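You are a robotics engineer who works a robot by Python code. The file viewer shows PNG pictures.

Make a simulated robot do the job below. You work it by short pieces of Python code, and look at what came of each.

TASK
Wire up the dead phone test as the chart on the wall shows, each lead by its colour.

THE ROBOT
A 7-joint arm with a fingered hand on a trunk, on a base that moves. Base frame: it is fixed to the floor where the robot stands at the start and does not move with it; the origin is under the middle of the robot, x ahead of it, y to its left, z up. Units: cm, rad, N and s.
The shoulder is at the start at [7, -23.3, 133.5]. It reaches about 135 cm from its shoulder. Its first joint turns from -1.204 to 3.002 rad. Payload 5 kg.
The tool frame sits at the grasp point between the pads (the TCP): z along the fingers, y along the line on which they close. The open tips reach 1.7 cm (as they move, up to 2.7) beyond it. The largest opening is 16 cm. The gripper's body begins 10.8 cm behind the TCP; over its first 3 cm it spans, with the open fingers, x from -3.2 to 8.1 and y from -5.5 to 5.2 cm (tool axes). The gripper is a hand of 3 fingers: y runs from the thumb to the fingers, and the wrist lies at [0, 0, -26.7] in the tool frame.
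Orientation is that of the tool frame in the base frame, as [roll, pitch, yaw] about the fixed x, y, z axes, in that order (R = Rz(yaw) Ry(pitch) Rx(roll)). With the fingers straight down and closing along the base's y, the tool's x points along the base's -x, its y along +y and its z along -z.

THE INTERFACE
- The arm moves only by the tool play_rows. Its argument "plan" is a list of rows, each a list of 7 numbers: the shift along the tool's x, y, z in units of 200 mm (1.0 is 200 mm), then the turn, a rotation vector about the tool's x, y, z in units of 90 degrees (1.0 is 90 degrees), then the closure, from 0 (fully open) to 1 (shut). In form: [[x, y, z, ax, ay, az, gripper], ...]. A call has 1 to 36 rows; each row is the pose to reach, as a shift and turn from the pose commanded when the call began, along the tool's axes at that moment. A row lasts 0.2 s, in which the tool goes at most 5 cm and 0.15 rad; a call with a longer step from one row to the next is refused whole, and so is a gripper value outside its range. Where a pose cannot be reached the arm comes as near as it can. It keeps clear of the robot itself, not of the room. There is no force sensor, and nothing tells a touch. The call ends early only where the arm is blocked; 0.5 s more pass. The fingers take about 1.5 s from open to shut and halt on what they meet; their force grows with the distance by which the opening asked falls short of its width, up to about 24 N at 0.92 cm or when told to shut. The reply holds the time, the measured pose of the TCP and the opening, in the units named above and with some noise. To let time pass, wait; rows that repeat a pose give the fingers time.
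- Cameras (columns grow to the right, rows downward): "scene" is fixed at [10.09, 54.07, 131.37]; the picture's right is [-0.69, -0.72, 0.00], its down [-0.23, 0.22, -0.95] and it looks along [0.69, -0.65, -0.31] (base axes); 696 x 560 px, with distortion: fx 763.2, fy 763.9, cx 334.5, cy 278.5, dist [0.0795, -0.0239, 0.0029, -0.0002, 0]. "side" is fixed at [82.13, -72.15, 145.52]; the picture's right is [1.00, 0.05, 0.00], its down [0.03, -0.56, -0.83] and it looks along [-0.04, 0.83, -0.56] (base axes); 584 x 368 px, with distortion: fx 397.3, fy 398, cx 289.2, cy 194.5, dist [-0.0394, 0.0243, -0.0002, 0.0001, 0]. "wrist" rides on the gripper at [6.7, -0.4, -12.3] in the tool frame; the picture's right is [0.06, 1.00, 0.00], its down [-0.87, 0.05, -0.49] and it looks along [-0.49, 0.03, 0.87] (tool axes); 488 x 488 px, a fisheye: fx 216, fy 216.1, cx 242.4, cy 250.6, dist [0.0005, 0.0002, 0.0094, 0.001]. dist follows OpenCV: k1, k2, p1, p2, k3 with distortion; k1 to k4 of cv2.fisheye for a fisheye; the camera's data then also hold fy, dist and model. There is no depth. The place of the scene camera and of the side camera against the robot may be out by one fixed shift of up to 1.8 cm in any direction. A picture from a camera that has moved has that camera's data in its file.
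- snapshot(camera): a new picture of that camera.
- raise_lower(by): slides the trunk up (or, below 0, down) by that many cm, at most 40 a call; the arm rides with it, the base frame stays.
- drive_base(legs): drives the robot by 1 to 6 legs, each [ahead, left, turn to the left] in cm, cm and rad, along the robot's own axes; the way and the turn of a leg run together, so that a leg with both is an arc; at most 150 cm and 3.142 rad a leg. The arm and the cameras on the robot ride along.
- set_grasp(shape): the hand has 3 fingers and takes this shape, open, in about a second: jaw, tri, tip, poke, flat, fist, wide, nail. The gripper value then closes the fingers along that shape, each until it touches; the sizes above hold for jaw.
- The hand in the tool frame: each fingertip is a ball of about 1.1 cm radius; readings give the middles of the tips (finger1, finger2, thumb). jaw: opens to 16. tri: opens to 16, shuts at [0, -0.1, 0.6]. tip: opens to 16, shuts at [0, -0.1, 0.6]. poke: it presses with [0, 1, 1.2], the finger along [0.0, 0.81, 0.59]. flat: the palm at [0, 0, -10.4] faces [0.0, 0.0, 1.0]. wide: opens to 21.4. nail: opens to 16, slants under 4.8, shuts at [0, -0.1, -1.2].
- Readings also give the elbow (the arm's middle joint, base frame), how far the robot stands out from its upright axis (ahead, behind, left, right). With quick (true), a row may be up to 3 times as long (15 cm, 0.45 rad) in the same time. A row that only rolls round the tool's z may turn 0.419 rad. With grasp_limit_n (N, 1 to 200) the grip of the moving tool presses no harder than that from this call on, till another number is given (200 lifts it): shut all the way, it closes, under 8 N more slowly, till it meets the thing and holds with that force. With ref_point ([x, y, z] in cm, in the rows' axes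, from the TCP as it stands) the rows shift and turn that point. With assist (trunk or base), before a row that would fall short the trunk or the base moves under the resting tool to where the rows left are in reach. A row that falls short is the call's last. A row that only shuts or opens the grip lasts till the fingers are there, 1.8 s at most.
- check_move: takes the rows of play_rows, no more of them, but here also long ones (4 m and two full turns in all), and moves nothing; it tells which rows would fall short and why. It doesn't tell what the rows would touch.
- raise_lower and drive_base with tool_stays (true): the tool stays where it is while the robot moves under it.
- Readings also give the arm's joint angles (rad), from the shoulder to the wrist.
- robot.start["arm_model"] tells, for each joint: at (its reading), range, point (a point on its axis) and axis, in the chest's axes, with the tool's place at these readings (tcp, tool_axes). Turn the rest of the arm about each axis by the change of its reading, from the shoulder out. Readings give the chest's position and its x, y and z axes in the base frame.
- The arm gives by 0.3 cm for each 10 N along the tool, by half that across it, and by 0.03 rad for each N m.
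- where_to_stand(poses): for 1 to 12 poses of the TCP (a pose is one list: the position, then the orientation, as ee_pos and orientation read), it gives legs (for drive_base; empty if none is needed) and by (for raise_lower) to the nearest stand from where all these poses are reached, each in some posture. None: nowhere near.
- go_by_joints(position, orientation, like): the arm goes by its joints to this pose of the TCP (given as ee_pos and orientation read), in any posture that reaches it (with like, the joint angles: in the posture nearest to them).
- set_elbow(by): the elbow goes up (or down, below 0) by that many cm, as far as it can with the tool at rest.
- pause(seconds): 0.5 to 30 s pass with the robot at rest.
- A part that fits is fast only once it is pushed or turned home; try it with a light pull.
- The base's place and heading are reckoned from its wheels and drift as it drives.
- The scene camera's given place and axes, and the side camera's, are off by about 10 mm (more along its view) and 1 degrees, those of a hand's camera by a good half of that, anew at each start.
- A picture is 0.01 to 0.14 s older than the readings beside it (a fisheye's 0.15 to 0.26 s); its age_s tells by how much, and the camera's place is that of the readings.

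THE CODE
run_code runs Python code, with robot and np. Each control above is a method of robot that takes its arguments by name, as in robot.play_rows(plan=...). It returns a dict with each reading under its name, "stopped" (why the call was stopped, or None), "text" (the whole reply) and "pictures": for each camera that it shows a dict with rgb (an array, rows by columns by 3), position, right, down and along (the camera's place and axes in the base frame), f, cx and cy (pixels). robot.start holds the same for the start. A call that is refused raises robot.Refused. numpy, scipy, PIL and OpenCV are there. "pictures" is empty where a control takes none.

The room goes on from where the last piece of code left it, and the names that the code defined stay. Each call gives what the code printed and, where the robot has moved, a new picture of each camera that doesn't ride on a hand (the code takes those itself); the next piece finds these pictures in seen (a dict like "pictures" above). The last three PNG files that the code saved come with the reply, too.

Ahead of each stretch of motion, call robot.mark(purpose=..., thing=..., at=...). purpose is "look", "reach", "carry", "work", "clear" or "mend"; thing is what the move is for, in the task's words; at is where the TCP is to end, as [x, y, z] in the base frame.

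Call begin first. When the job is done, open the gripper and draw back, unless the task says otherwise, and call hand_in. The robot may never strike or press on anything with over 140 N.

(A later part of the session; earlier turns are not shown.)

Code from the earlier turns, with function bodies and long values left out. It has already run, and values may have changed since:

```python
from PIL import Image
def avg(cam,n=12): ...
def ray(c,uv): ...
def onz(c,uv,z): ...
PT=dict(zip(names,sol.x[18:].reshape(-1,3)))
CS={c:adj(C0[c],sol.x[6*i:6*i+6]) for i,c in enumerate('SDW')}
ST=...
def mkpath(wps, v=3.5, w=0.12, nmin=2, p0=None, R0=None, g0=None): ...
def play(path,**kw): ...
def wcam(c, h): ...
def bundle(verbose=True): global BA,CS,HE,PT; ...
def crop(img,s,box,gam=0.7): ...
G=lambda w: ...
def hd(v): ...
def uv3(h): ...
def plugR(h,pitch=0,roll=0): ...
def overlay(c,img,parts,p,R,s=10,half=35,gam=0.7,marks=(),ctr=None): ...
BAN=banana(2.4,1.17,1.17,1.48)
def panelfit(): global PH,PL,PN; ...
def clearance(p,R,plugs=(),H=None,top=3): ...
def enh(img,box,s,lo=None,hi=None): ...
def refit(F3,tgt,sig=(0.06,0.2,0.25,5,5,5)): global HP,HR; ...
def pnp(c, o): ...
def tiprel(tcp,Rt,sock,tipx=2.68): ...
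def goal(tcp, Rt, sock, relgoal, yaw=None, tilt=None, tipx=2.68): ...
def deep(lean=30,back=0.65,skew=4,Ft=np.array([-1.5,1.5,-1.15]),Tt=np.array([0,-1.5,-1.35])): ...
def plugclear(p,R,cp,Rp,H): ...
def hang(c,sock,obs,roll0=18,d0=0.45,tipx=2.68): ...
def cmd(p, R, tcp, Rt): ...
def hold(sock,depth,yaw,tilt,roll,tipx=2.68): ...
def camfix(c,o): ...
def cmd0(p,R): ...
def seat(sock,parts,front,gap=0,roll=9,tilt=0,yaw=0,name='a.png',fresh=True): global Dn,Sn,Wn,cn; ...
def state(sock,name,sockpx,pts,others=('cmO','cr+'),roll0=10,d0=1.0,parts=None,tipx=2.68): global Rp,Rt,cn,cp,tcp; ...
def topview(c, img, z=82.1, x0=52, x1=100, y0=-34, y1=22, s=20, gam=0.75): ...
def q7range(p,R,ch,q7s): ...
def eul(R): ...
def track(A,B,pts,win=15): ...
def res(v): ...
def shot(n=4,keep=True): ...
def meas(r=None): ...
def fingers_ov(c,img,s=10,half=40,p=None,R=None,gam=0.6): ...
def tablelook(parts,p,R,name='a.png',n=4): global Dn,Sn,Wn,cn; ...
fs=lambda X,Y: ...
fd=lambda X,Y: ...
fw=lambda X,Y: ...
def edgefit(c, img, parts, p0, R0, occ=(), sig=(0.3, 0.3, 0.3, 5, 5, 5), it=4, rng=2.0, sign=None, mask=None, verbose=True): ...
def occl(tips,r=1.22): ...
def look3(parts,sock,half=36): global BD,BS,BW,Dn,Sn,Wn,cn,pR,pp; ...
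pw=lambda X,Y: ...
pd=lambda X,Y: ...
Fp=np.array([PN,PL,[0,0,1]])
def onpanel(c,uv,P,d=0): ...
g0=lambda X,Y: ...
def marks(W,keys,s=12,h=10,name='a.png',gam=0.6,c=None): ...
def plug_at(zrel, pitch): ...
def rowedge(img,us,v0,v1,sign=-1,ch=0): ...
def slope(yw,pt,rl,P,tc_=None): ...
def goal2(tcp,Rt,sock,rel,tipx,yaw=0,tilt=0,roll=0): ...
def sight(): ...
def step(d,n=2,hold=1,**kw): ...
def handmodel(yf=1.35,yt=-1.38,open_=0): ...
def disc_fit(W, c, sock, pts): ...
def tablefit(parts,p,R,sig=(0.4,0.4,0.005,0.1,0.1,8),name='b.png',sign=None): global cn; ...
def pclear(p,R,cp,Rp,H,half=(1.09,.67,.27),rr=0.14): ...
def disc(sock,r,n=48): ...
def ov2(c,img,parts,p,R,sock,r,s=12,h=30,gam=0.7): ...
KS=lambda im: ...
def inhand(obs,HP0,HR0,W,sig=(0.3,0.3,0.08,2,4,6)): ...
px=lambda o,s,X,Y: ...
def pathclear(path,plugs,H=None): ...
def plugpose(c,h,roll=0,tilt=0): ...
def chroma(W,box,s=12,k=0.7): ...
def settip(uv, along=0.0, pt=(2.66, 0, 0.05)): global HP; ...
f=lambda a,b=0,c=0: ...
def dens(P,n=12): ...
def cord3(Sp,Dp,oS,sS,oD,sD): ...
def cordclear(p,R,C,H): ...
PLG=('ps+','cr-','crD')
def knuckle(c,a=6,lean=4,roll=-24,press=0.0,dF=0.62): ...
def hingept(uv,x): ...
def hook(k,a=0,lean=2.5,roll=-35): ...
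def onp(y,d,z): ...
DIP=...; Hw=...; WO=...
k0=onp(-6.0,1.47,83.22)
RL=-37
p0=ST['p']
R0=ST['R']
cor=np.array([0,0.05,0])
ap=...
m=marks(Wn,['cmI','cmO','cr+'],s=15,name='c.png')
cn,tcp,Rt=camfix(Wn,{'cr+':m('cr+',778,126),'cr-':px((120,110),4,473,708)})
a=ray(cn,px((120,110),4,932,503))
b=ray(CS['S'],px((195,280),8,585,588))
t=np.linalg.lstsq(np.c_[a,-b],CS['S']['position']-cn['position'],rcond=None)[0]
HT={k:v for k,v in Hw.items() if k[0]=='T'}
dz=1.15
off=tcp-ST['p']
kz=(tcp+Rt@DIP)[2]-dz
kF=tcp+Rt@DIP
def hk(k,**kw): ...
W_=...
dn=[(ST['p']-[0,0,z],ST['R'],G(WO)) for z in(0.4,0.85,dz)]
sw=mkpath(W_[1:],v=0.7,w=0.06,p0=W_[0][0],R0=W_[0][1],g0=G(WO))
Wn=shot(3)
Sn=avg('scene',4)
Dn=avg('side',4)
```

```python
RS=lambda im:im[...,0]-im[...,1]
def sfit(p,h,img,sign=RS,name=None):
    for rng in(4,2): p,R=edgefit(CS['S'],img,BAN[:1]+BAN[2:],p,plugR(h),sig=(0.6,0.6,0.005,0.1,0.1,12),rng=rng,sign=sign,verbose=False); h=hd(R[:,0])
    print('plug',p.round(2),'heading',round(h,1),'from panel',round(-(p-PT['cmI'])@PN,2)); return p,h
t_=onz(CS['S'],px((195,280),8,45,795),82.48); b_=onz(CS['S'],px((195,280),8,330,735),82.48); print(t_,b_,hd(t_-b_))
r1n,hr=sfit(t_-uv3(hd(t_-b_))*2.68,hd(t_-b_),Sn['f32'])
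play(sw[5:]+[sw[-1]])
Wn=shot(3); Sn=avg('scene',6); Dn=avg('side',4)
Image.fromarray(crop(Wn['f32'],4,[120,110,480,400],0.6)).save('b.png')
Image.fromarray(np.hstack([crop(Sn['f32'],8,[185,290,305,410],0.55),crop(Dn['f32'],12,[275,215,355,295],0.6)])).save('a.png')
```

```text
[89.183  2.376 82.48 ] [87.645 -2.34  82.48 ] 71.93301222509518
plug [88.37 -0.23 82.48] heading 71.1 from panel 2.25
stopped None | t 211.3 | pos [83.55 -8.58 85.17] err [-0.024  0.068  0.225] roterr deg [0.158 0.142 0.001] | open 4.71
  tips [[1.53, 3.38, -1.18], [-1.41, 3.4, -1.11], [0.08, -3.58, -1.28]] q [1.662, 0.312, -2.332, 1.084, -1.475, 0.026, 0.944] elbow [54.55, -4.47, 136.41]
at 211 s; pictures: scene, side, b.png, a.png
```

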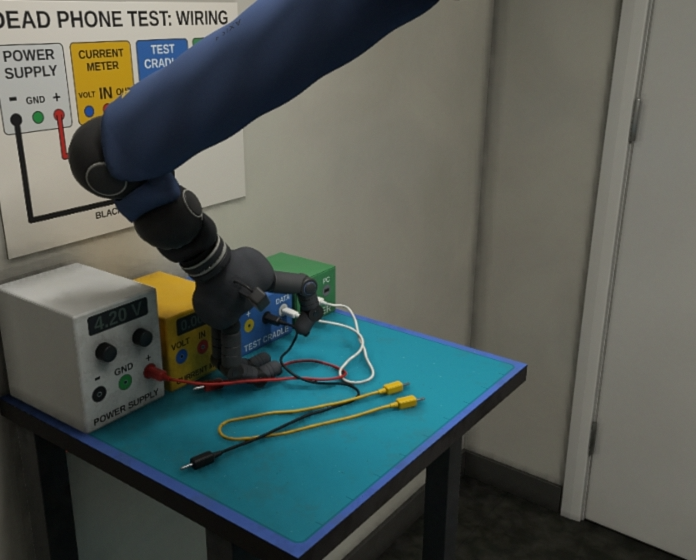

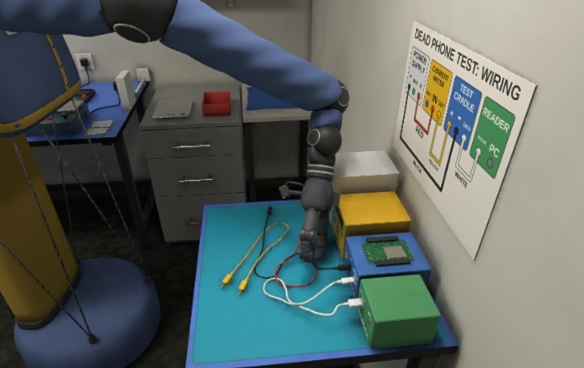

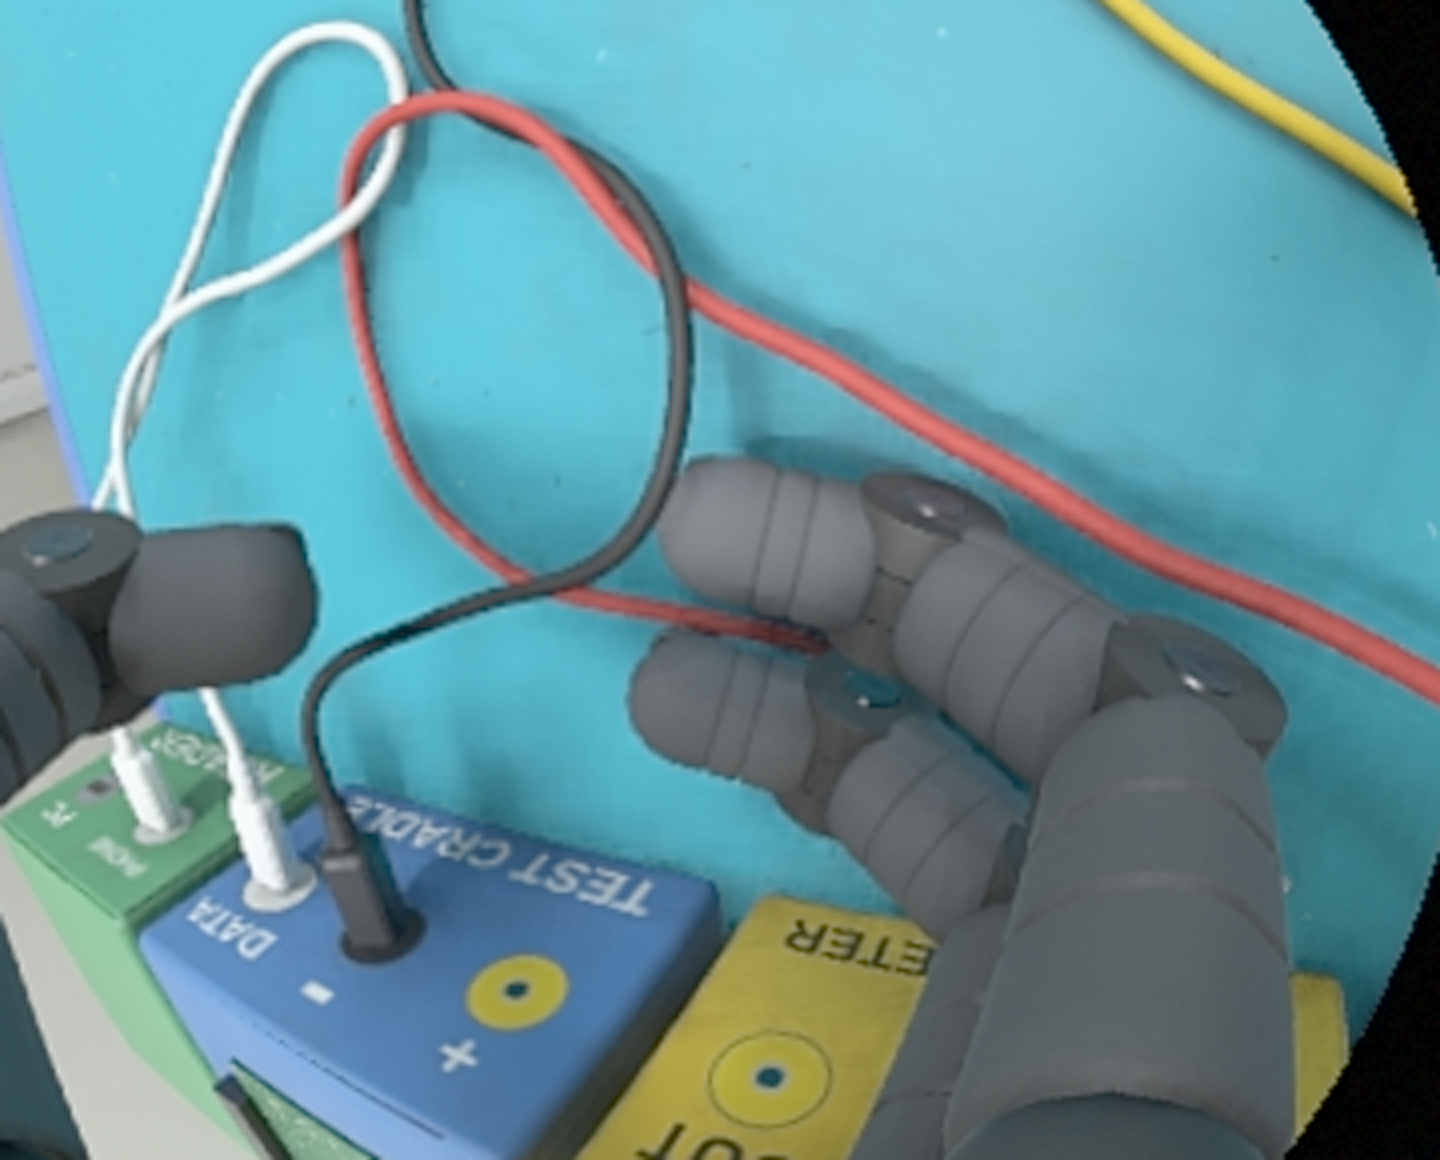

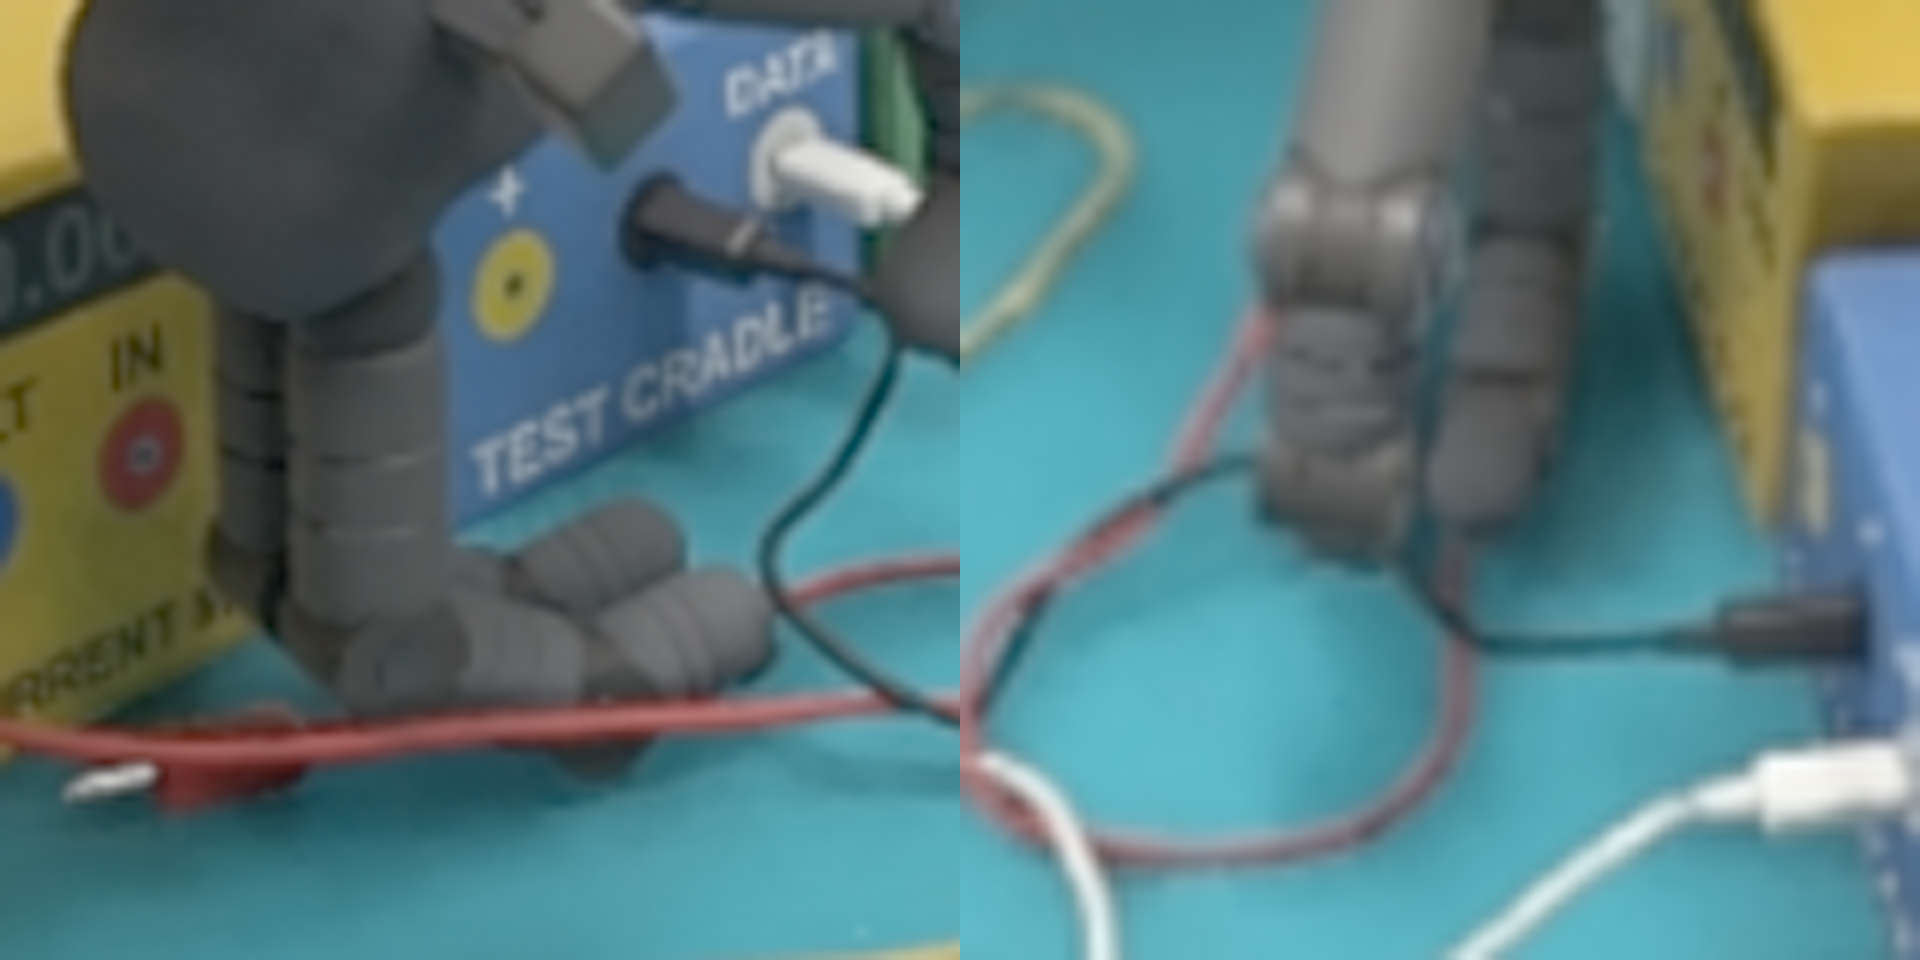

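```python
t_=onz(CS['S'],px((185,290),8,63,795),82.48); f_=onz(CS['S'],px((185,290),8,160,772),82.48); print(t_,f_,hd(t_-f_),(t_-PT['cmI'])@PN)
r1n=t_-uv3(76)*2.68
Image.fromarray(np.hstack([overlay(CS['S'],Sn['f32'],BAN,r1n,plugR(76),14,30,0.5),overlay(CS['S'],Sn['f32'],[],r1n,plugR(76),14,30,0.5)])).save('a.png'); print(r1n,(r1n-PT['cmI'])@PN)
Image.fromarray(crop(Wn['f32'],3,[0,20,488,420],0.6)).save('b.png')
print(Wn['tcp']+Wn['Rt']@DIP, clearance(Wn['tcp'],Wn['Rt'],PLG,Hw,8))
```

```text
[87.563  4.681 82.48 ] [87.121  3.107 82.48 ] 74.3212654343821 -2.30830081702505
[86.915  2.081 82.48 ] -3.342854369261778
[85.895 -3.638 83.107] [(-0.07, 'Bmid', 'table'), (-0.04, 'Fmid', 'table'), (-0.02, 'Bdist', 'table'), (0.01, 'Fdist', 'table'), (1.87, 'palm', 'cm'), (2.0, 'Bprox', 'table'), (2.03, 'Fprox', 'table'), (2.3, 'Fprox', 'cm')]
at 211 s; pictures: a.png, b.png
```

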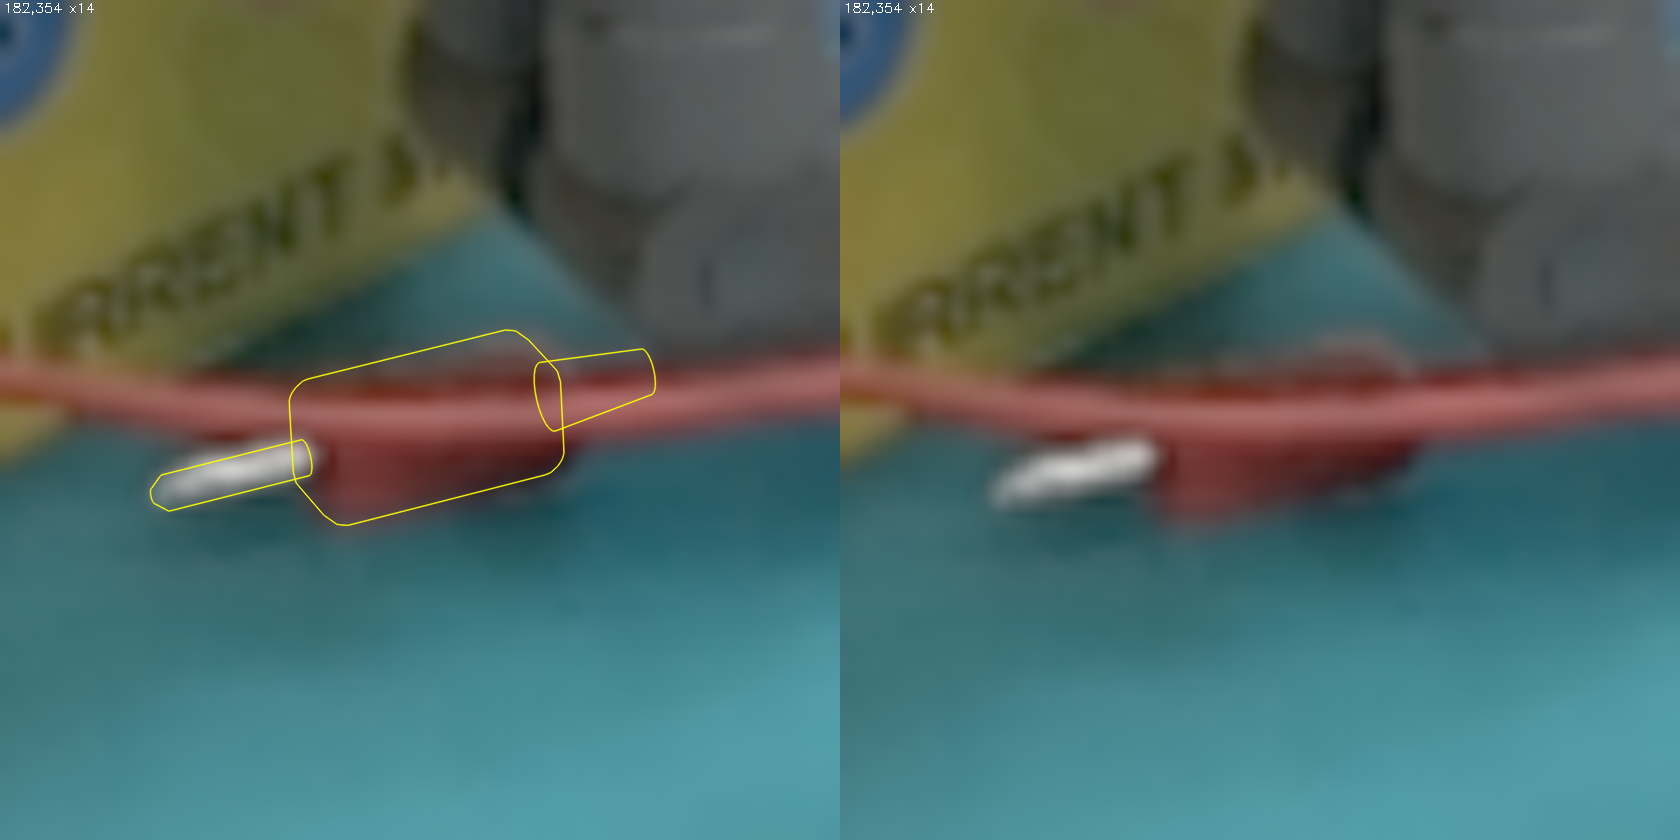

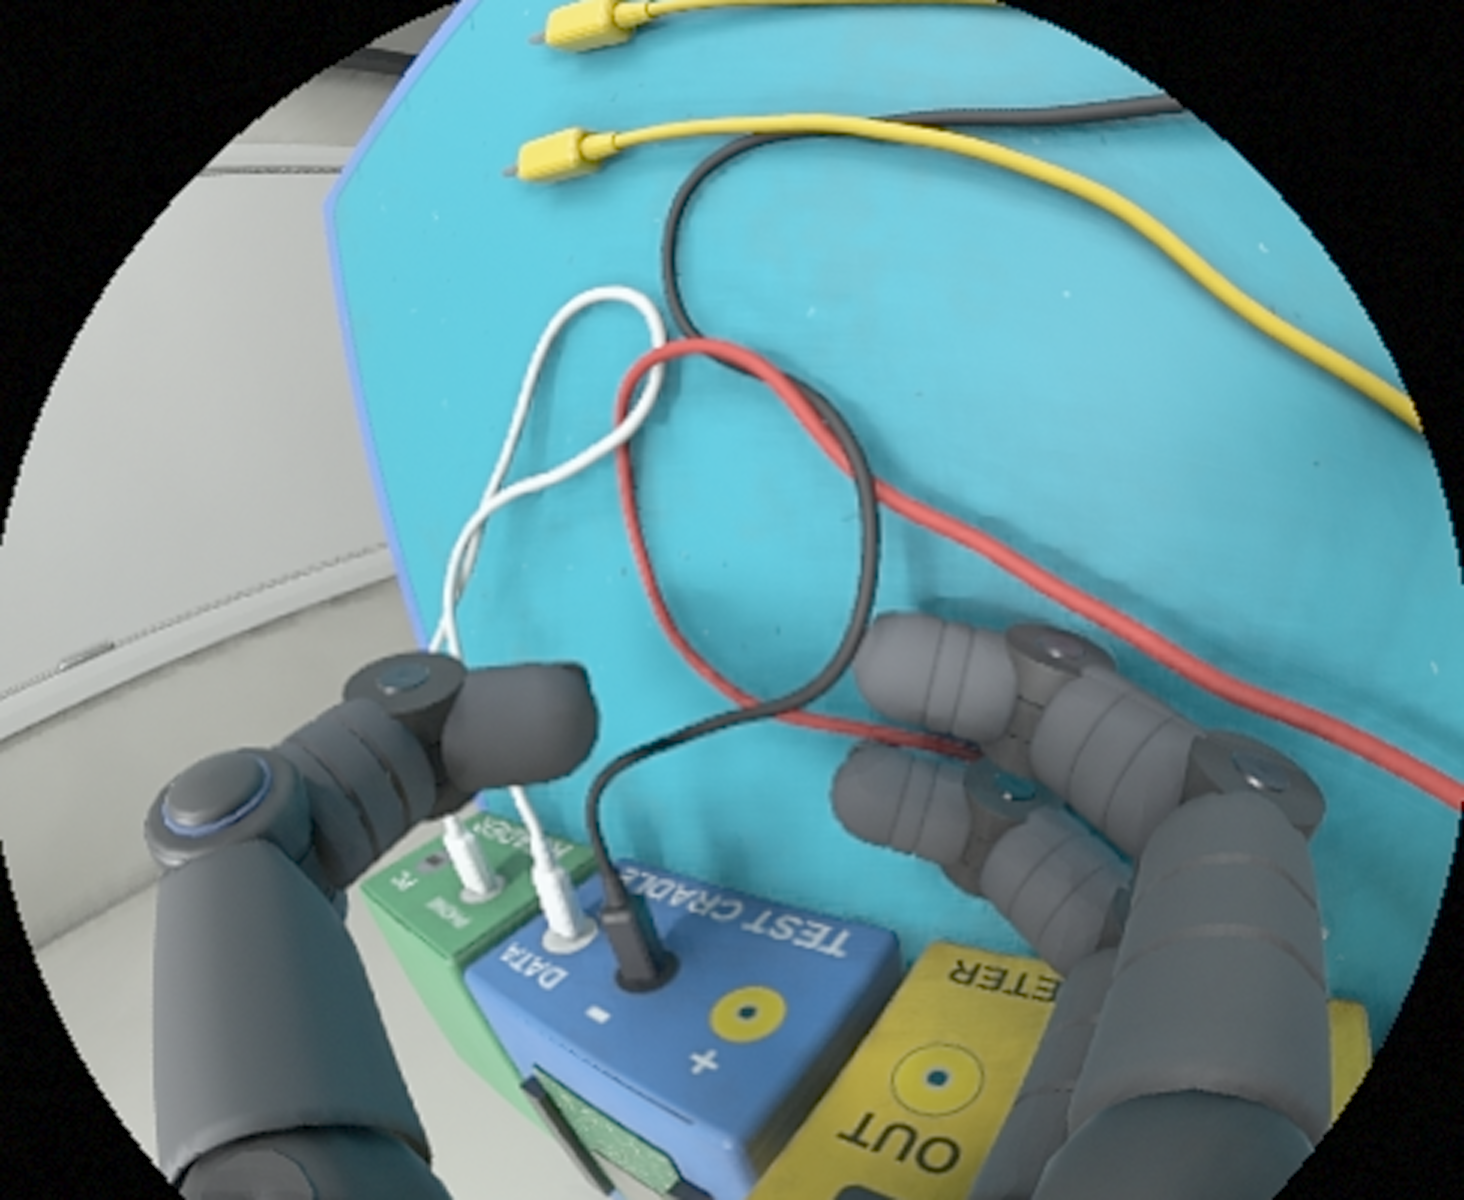

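```python
pe,Re=hk([82.8,-4.35,kz],a=-47,lean=0.5,roll=RL)
sw=mkpath([(*hk([84.4,-4.1,kz],a=-32,lean=0.8,roll=RL),G(WO)),(pe,Re,G(WO))],v=0.7,w=0.06)
print([[c for c in clearance(p+off,R,PLG,Hw,12) if c[2]!='table'][0] for p,R,g in sw[::3]])
robot.mark(purpose='work',thing='red lead: turn the free plug by its cord',at=[float(x) for x in pe])
play(sw+[sw[-1]])
Wn=shot(3); Sn=avg('scene',6); Dn=avg('side',4)
Image.fromarray(crop(Wn['f32'],3,[0,20,488,420],0.6)).save('b.png')
Image.fromarray(np.hstack([crop(Sn['f32'],8,[185,300,305,420],0.55),crop(Dn['f32'],12,[260,205,340,285],0.6)])).save('a.png')
```

```text
[(1.69, 'palm', 'cm'), (2.27, 'palm', 'cm'), (2.7, 'palm', 'cm'), (2.94, 'palm', 'cm')]
stopped None | t 214.2 | pos [78.04 -7.47 85.06] err [-0.061  0.202  0.105] roterr deg [ 0.235 -0.837  0.322] | open 4.72
  tips [[1.41, 3.36, -1.1], [-1.41, 3.4, -1.11], [0.08, -3.58, -1.28]] q [1.703, 0.232, -2.552, 1.042, -1.459, 0.456, 1.293] elbow [54.95, -0.86, 137.9]
at 214 s; pictures: scene, side, b.png, a.png
```

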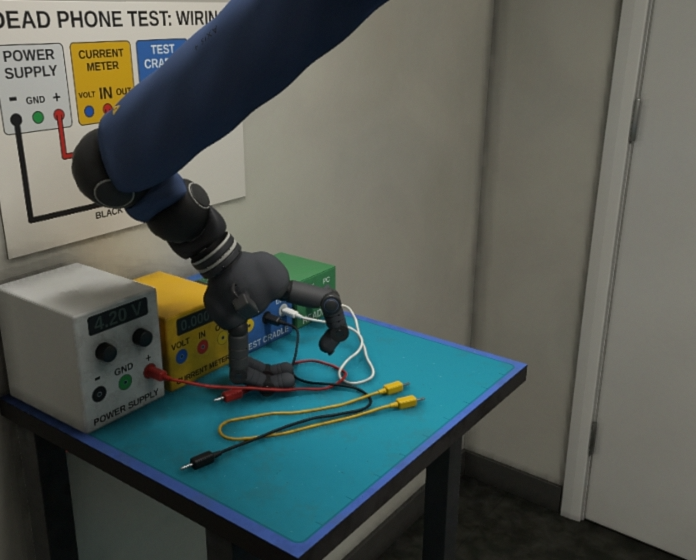

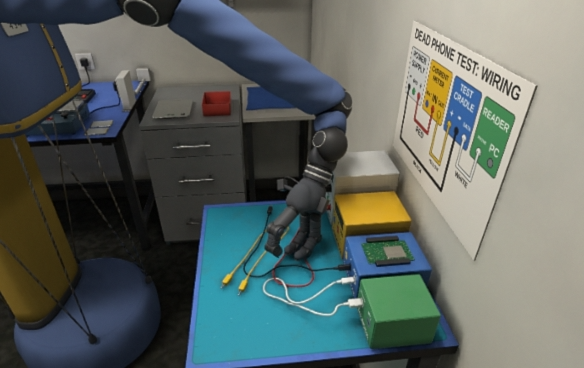

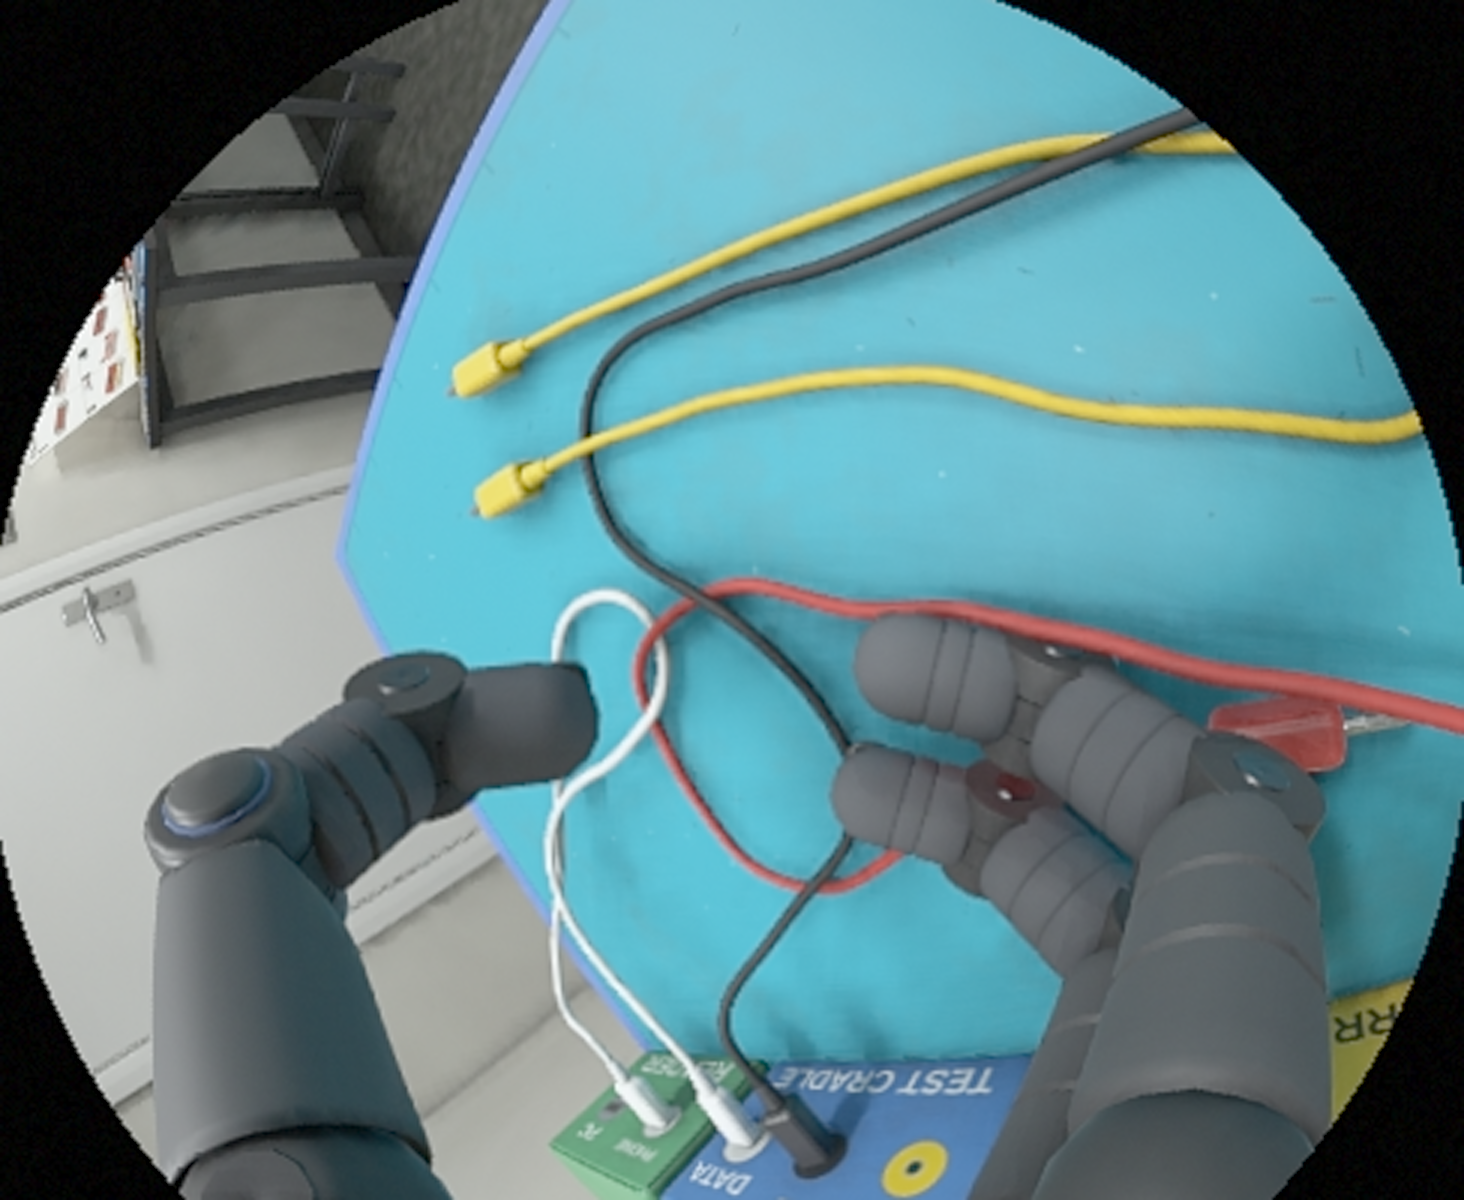

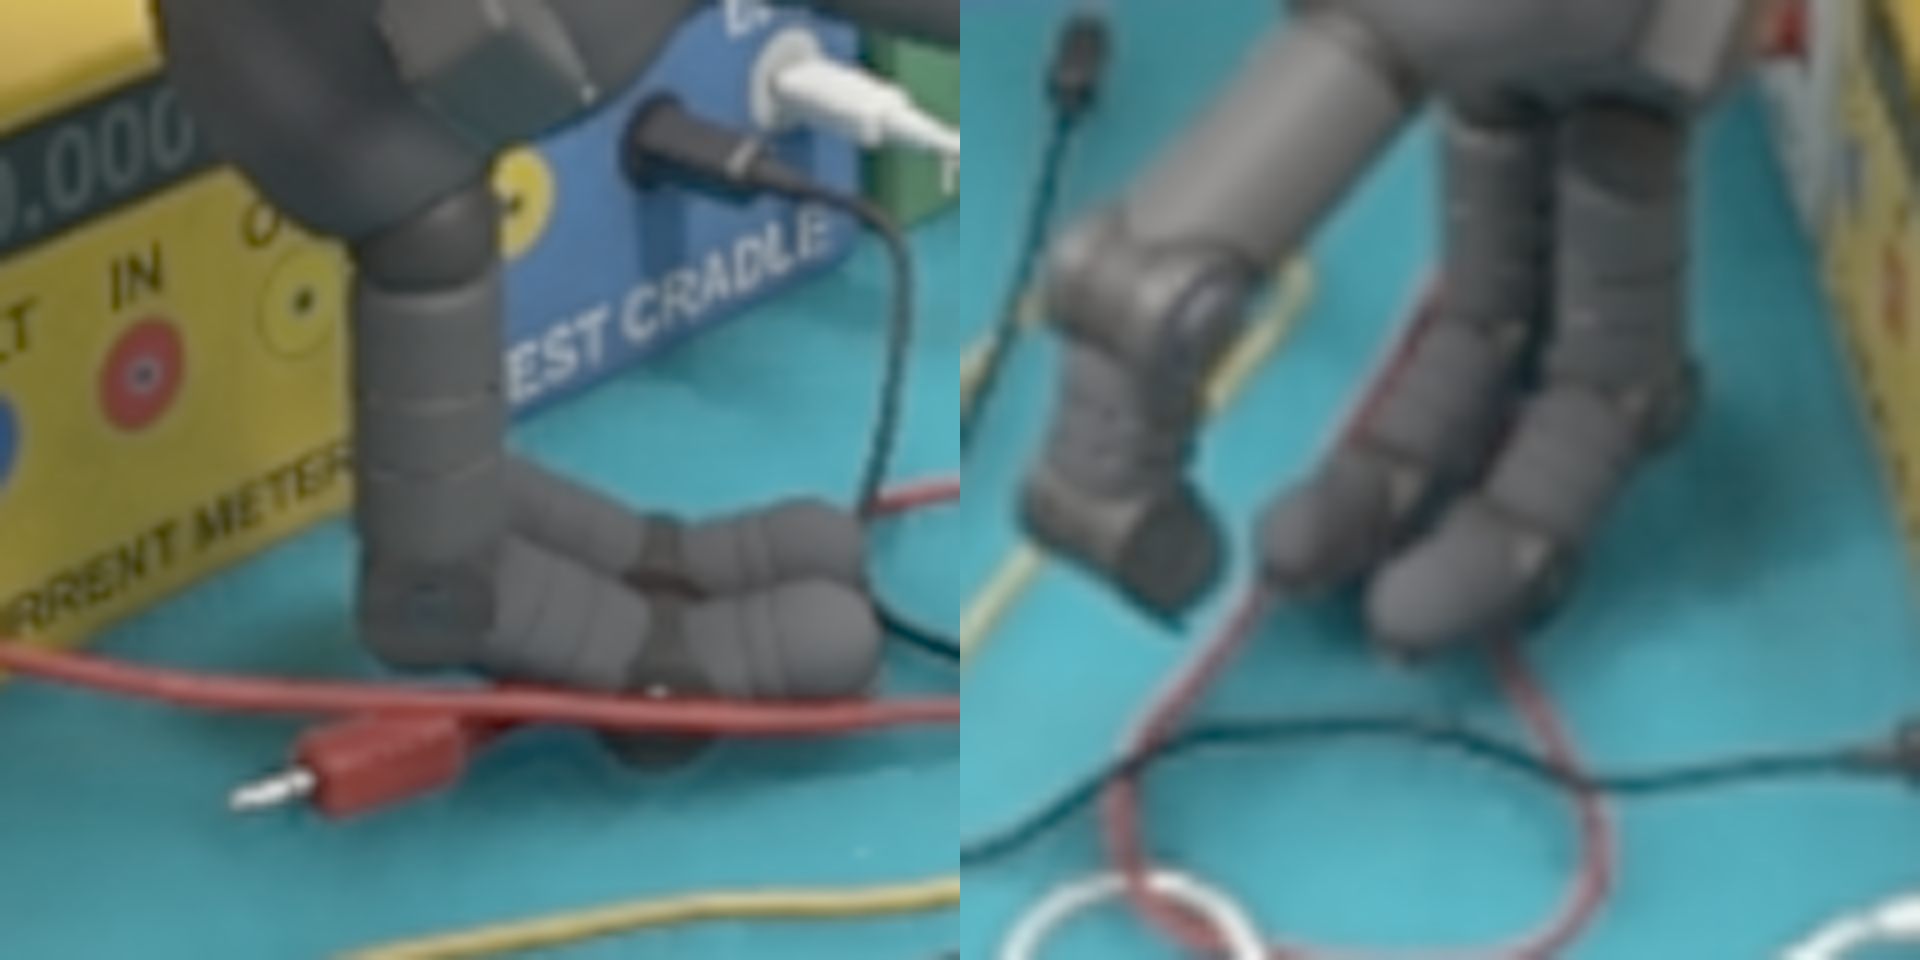

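```python
t_=onz(CS['S'],px((185,300),8,230,803),82.48); b_=onz(CS['S'],px((185,300),8,520,718),82.48); print(t_,b_,hd(t_-b_))
cn=wcam(Wn,HE); tw=onz(cn,px((0,20),3,1420,717),82.48); fw=onz(cn,px((0,20),3,1345,727),82.48); print(tw,fw)
r1n=t_-uv3(hd(t_-b_))*2.68; hr=hd(t_-b_); print(r1n,(r1n-PT['cmI'])@PN)
Image.fromarray(np.hstack([overlay(CS['S'],Sn['f32'],BAN,r1n,plugR(hr),12,30,0.5),overlay(cn,Wn['f32'],BAN,r1n,plugR(hr),8,45,0.5)])).save('a.png')
def cordW(Sp,Wp,oS,sS,oW,sW,c2):
    out=[]; DD=[ray(c2,px(oW,sW,*q)) for q in dens(Wp)]; a0=CS['S']['position']; b0=c2['position']
    for q in Sp:
        a=ray(CS['S'],px(oS,sS,*q)); best=None
        for b in DD:
            t=np.linalg.lstsq(np.c_[a,-b],b0-a0,rcond=None)[0]; A=a0+a*t[0]; B=b0+b*t[1]; d=np.linalg.norm(A-B)+max(0,81.9-A[2])
            if best is None or d<best[0]: best=(d,(A+B)/2)
        out.append(best[1]); print(best[1].round(1),round(best[0],2),end='; ')
    print(); return np.array(out)
R2S=cordW([(200,688),(350,700),(500,703),(700,715),(900,712)],[(1460,720),(1300,685),(1150,655),(1000,618),(850,605),(750,582),(700,600)],(185,300),8,(0,20),3,cn)
print('F hinge',Wn['tcp']+Wn['Rt']@np.array([-1.5,5.75,-2.05]),'B',Wn['tcp']+Wn['Rt']@np.array([1.5,5.75,-2.05]))
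Image.fromarray(topview(CS['S'],Sn['f32'])).save('c.png')
```

```text
[83.298  4.434 82.48 ] [82.333 -0.564 82.48 ] 79.07752468153862
[83.117  4.738 82.48 ] [82.881  3.237 82.48 ]
[82.79   1.802 82.48 ] -7.462166818183244
[82.5  5.  84.8] 0.8; [81.4  3.4 84.6] 0.01; [80.5  1.2 84.1] 0.07; [79.1 -1.7 83.4] 0.03; [77.8 -4.7 82.8] 0.11; 
F hinge [82.708 -3.966 83.332] B [80.335 -2.132 83.289]
at 214 s; pictures: a.png, c.png
```

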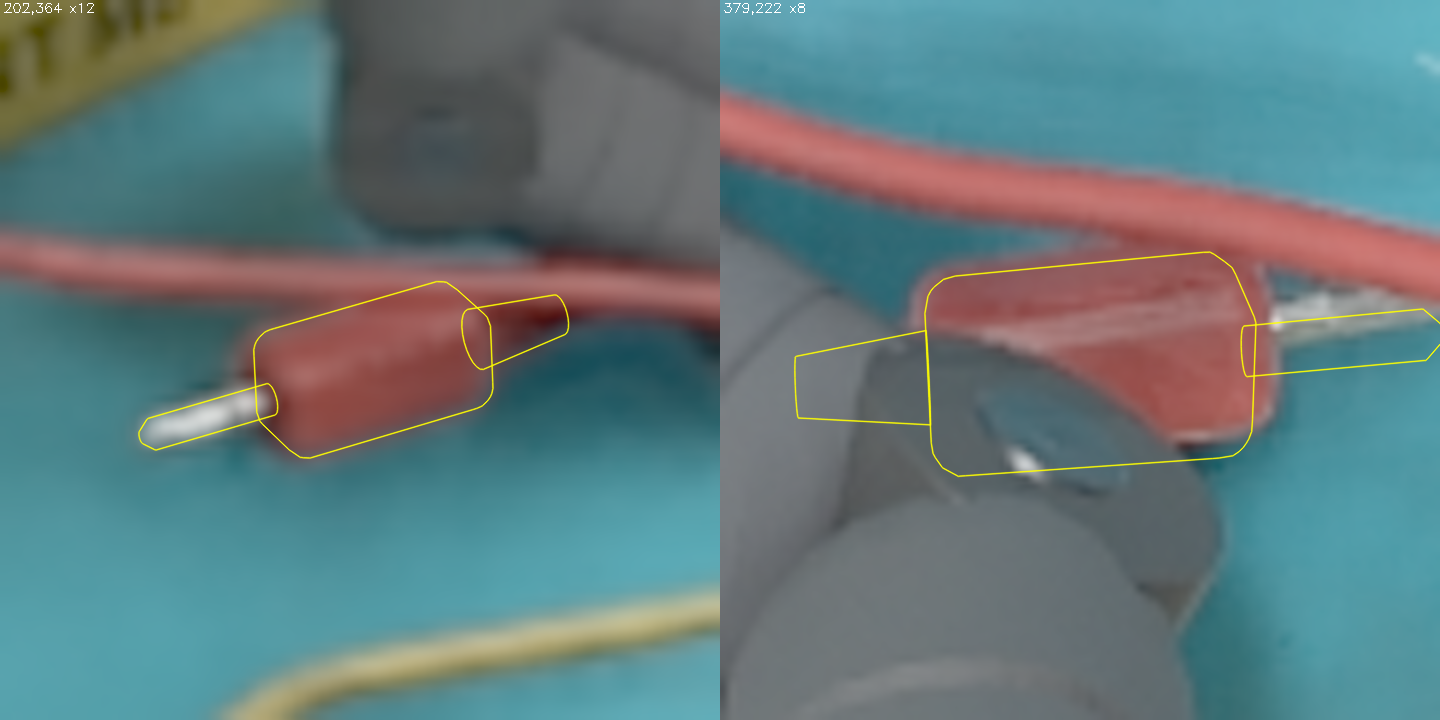

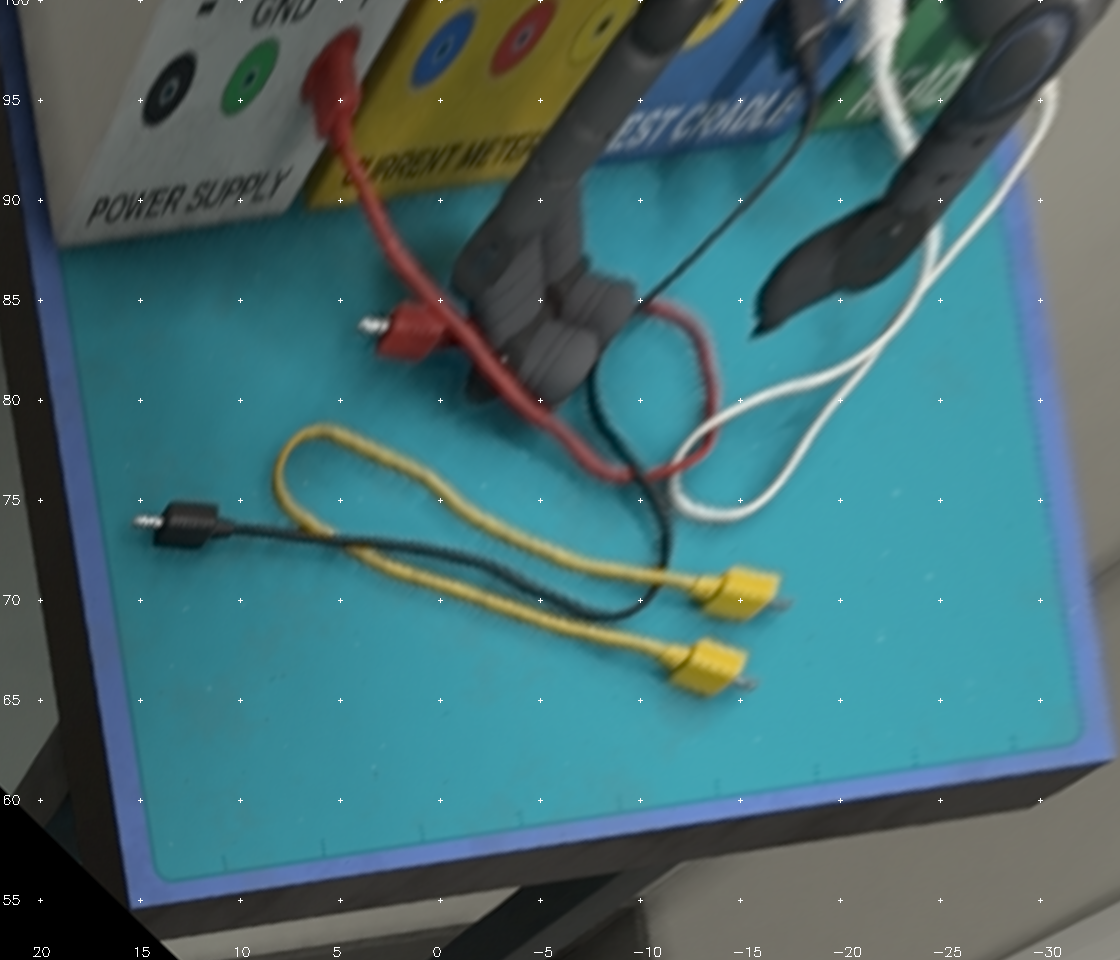

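```python
kA=np.array([82.2,-3.75,kz-0.03]); kB=np.array([82.35,-7.3,kz-0.06])
sA=mkpath([(*hk(kA,a=-2,lean=0.5,roll=RL),G(WO))],v=0.9,w=0.08)
print([[c for c in clearance(p+off,R,PLG,Hw,12) if c[2]!='table'][0] for p,R,g in sA[::3]])
pB,RB=hk(kB,a=-4,lean=0.3,roll=RL); print([c for c in clearance(pB+off,RB,PLG,Hw,12) if c[2]!='table'][0],(pB+RB@np.array([0,-3.5,-1.3])))
robot.mark(purpose='work',thing='red lead: push its hanging strand aside and draw the free plug from under it',at=[float(x) for x in pB])
play(sA+[sA[-1]])
Wn=shot(3); Sn=avg('scene',6); Dn=avg('side',4)
Image.fromarray(crop(Wn['f32'],3,[0,20,488,420],0.6)).save('b.png')
Image.fromarray(np.hstack([crop(Sn['f32'],8,[195,320,315,440],0.55),crop(Dn['f32'],12,[260,205,340,285],0.6)])).save('a.png')
```

```text
[(3.03, 'palm', 'cm'), (3.86, 'palm', 'cm'), (4.92, 'palm', 'cm'), (5.51, 'palm', 'cm')]
(5.16, 'Fdist', 'relief cr-') [ 81.38  -14.842  88.044]
stopped None | t 217.6 | pos [81.23 -9.6  85.06] err [-0.045 -0.279  0.135] roterr deg [ 0.303 -0.023 -0.211] | open 4.76
  tips [[1.56, 3.42, -1.26], [-1.55, 3.41, -1.18], [0.08, -3.58, -1.28]] q [1.787, 0.363, -2.489, 1.4, -1.272, -0.079, 0.897] elbow [52.82, -7.48, 142.68]
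at 218 s; pictures: scene, side, b.png, a.png
```

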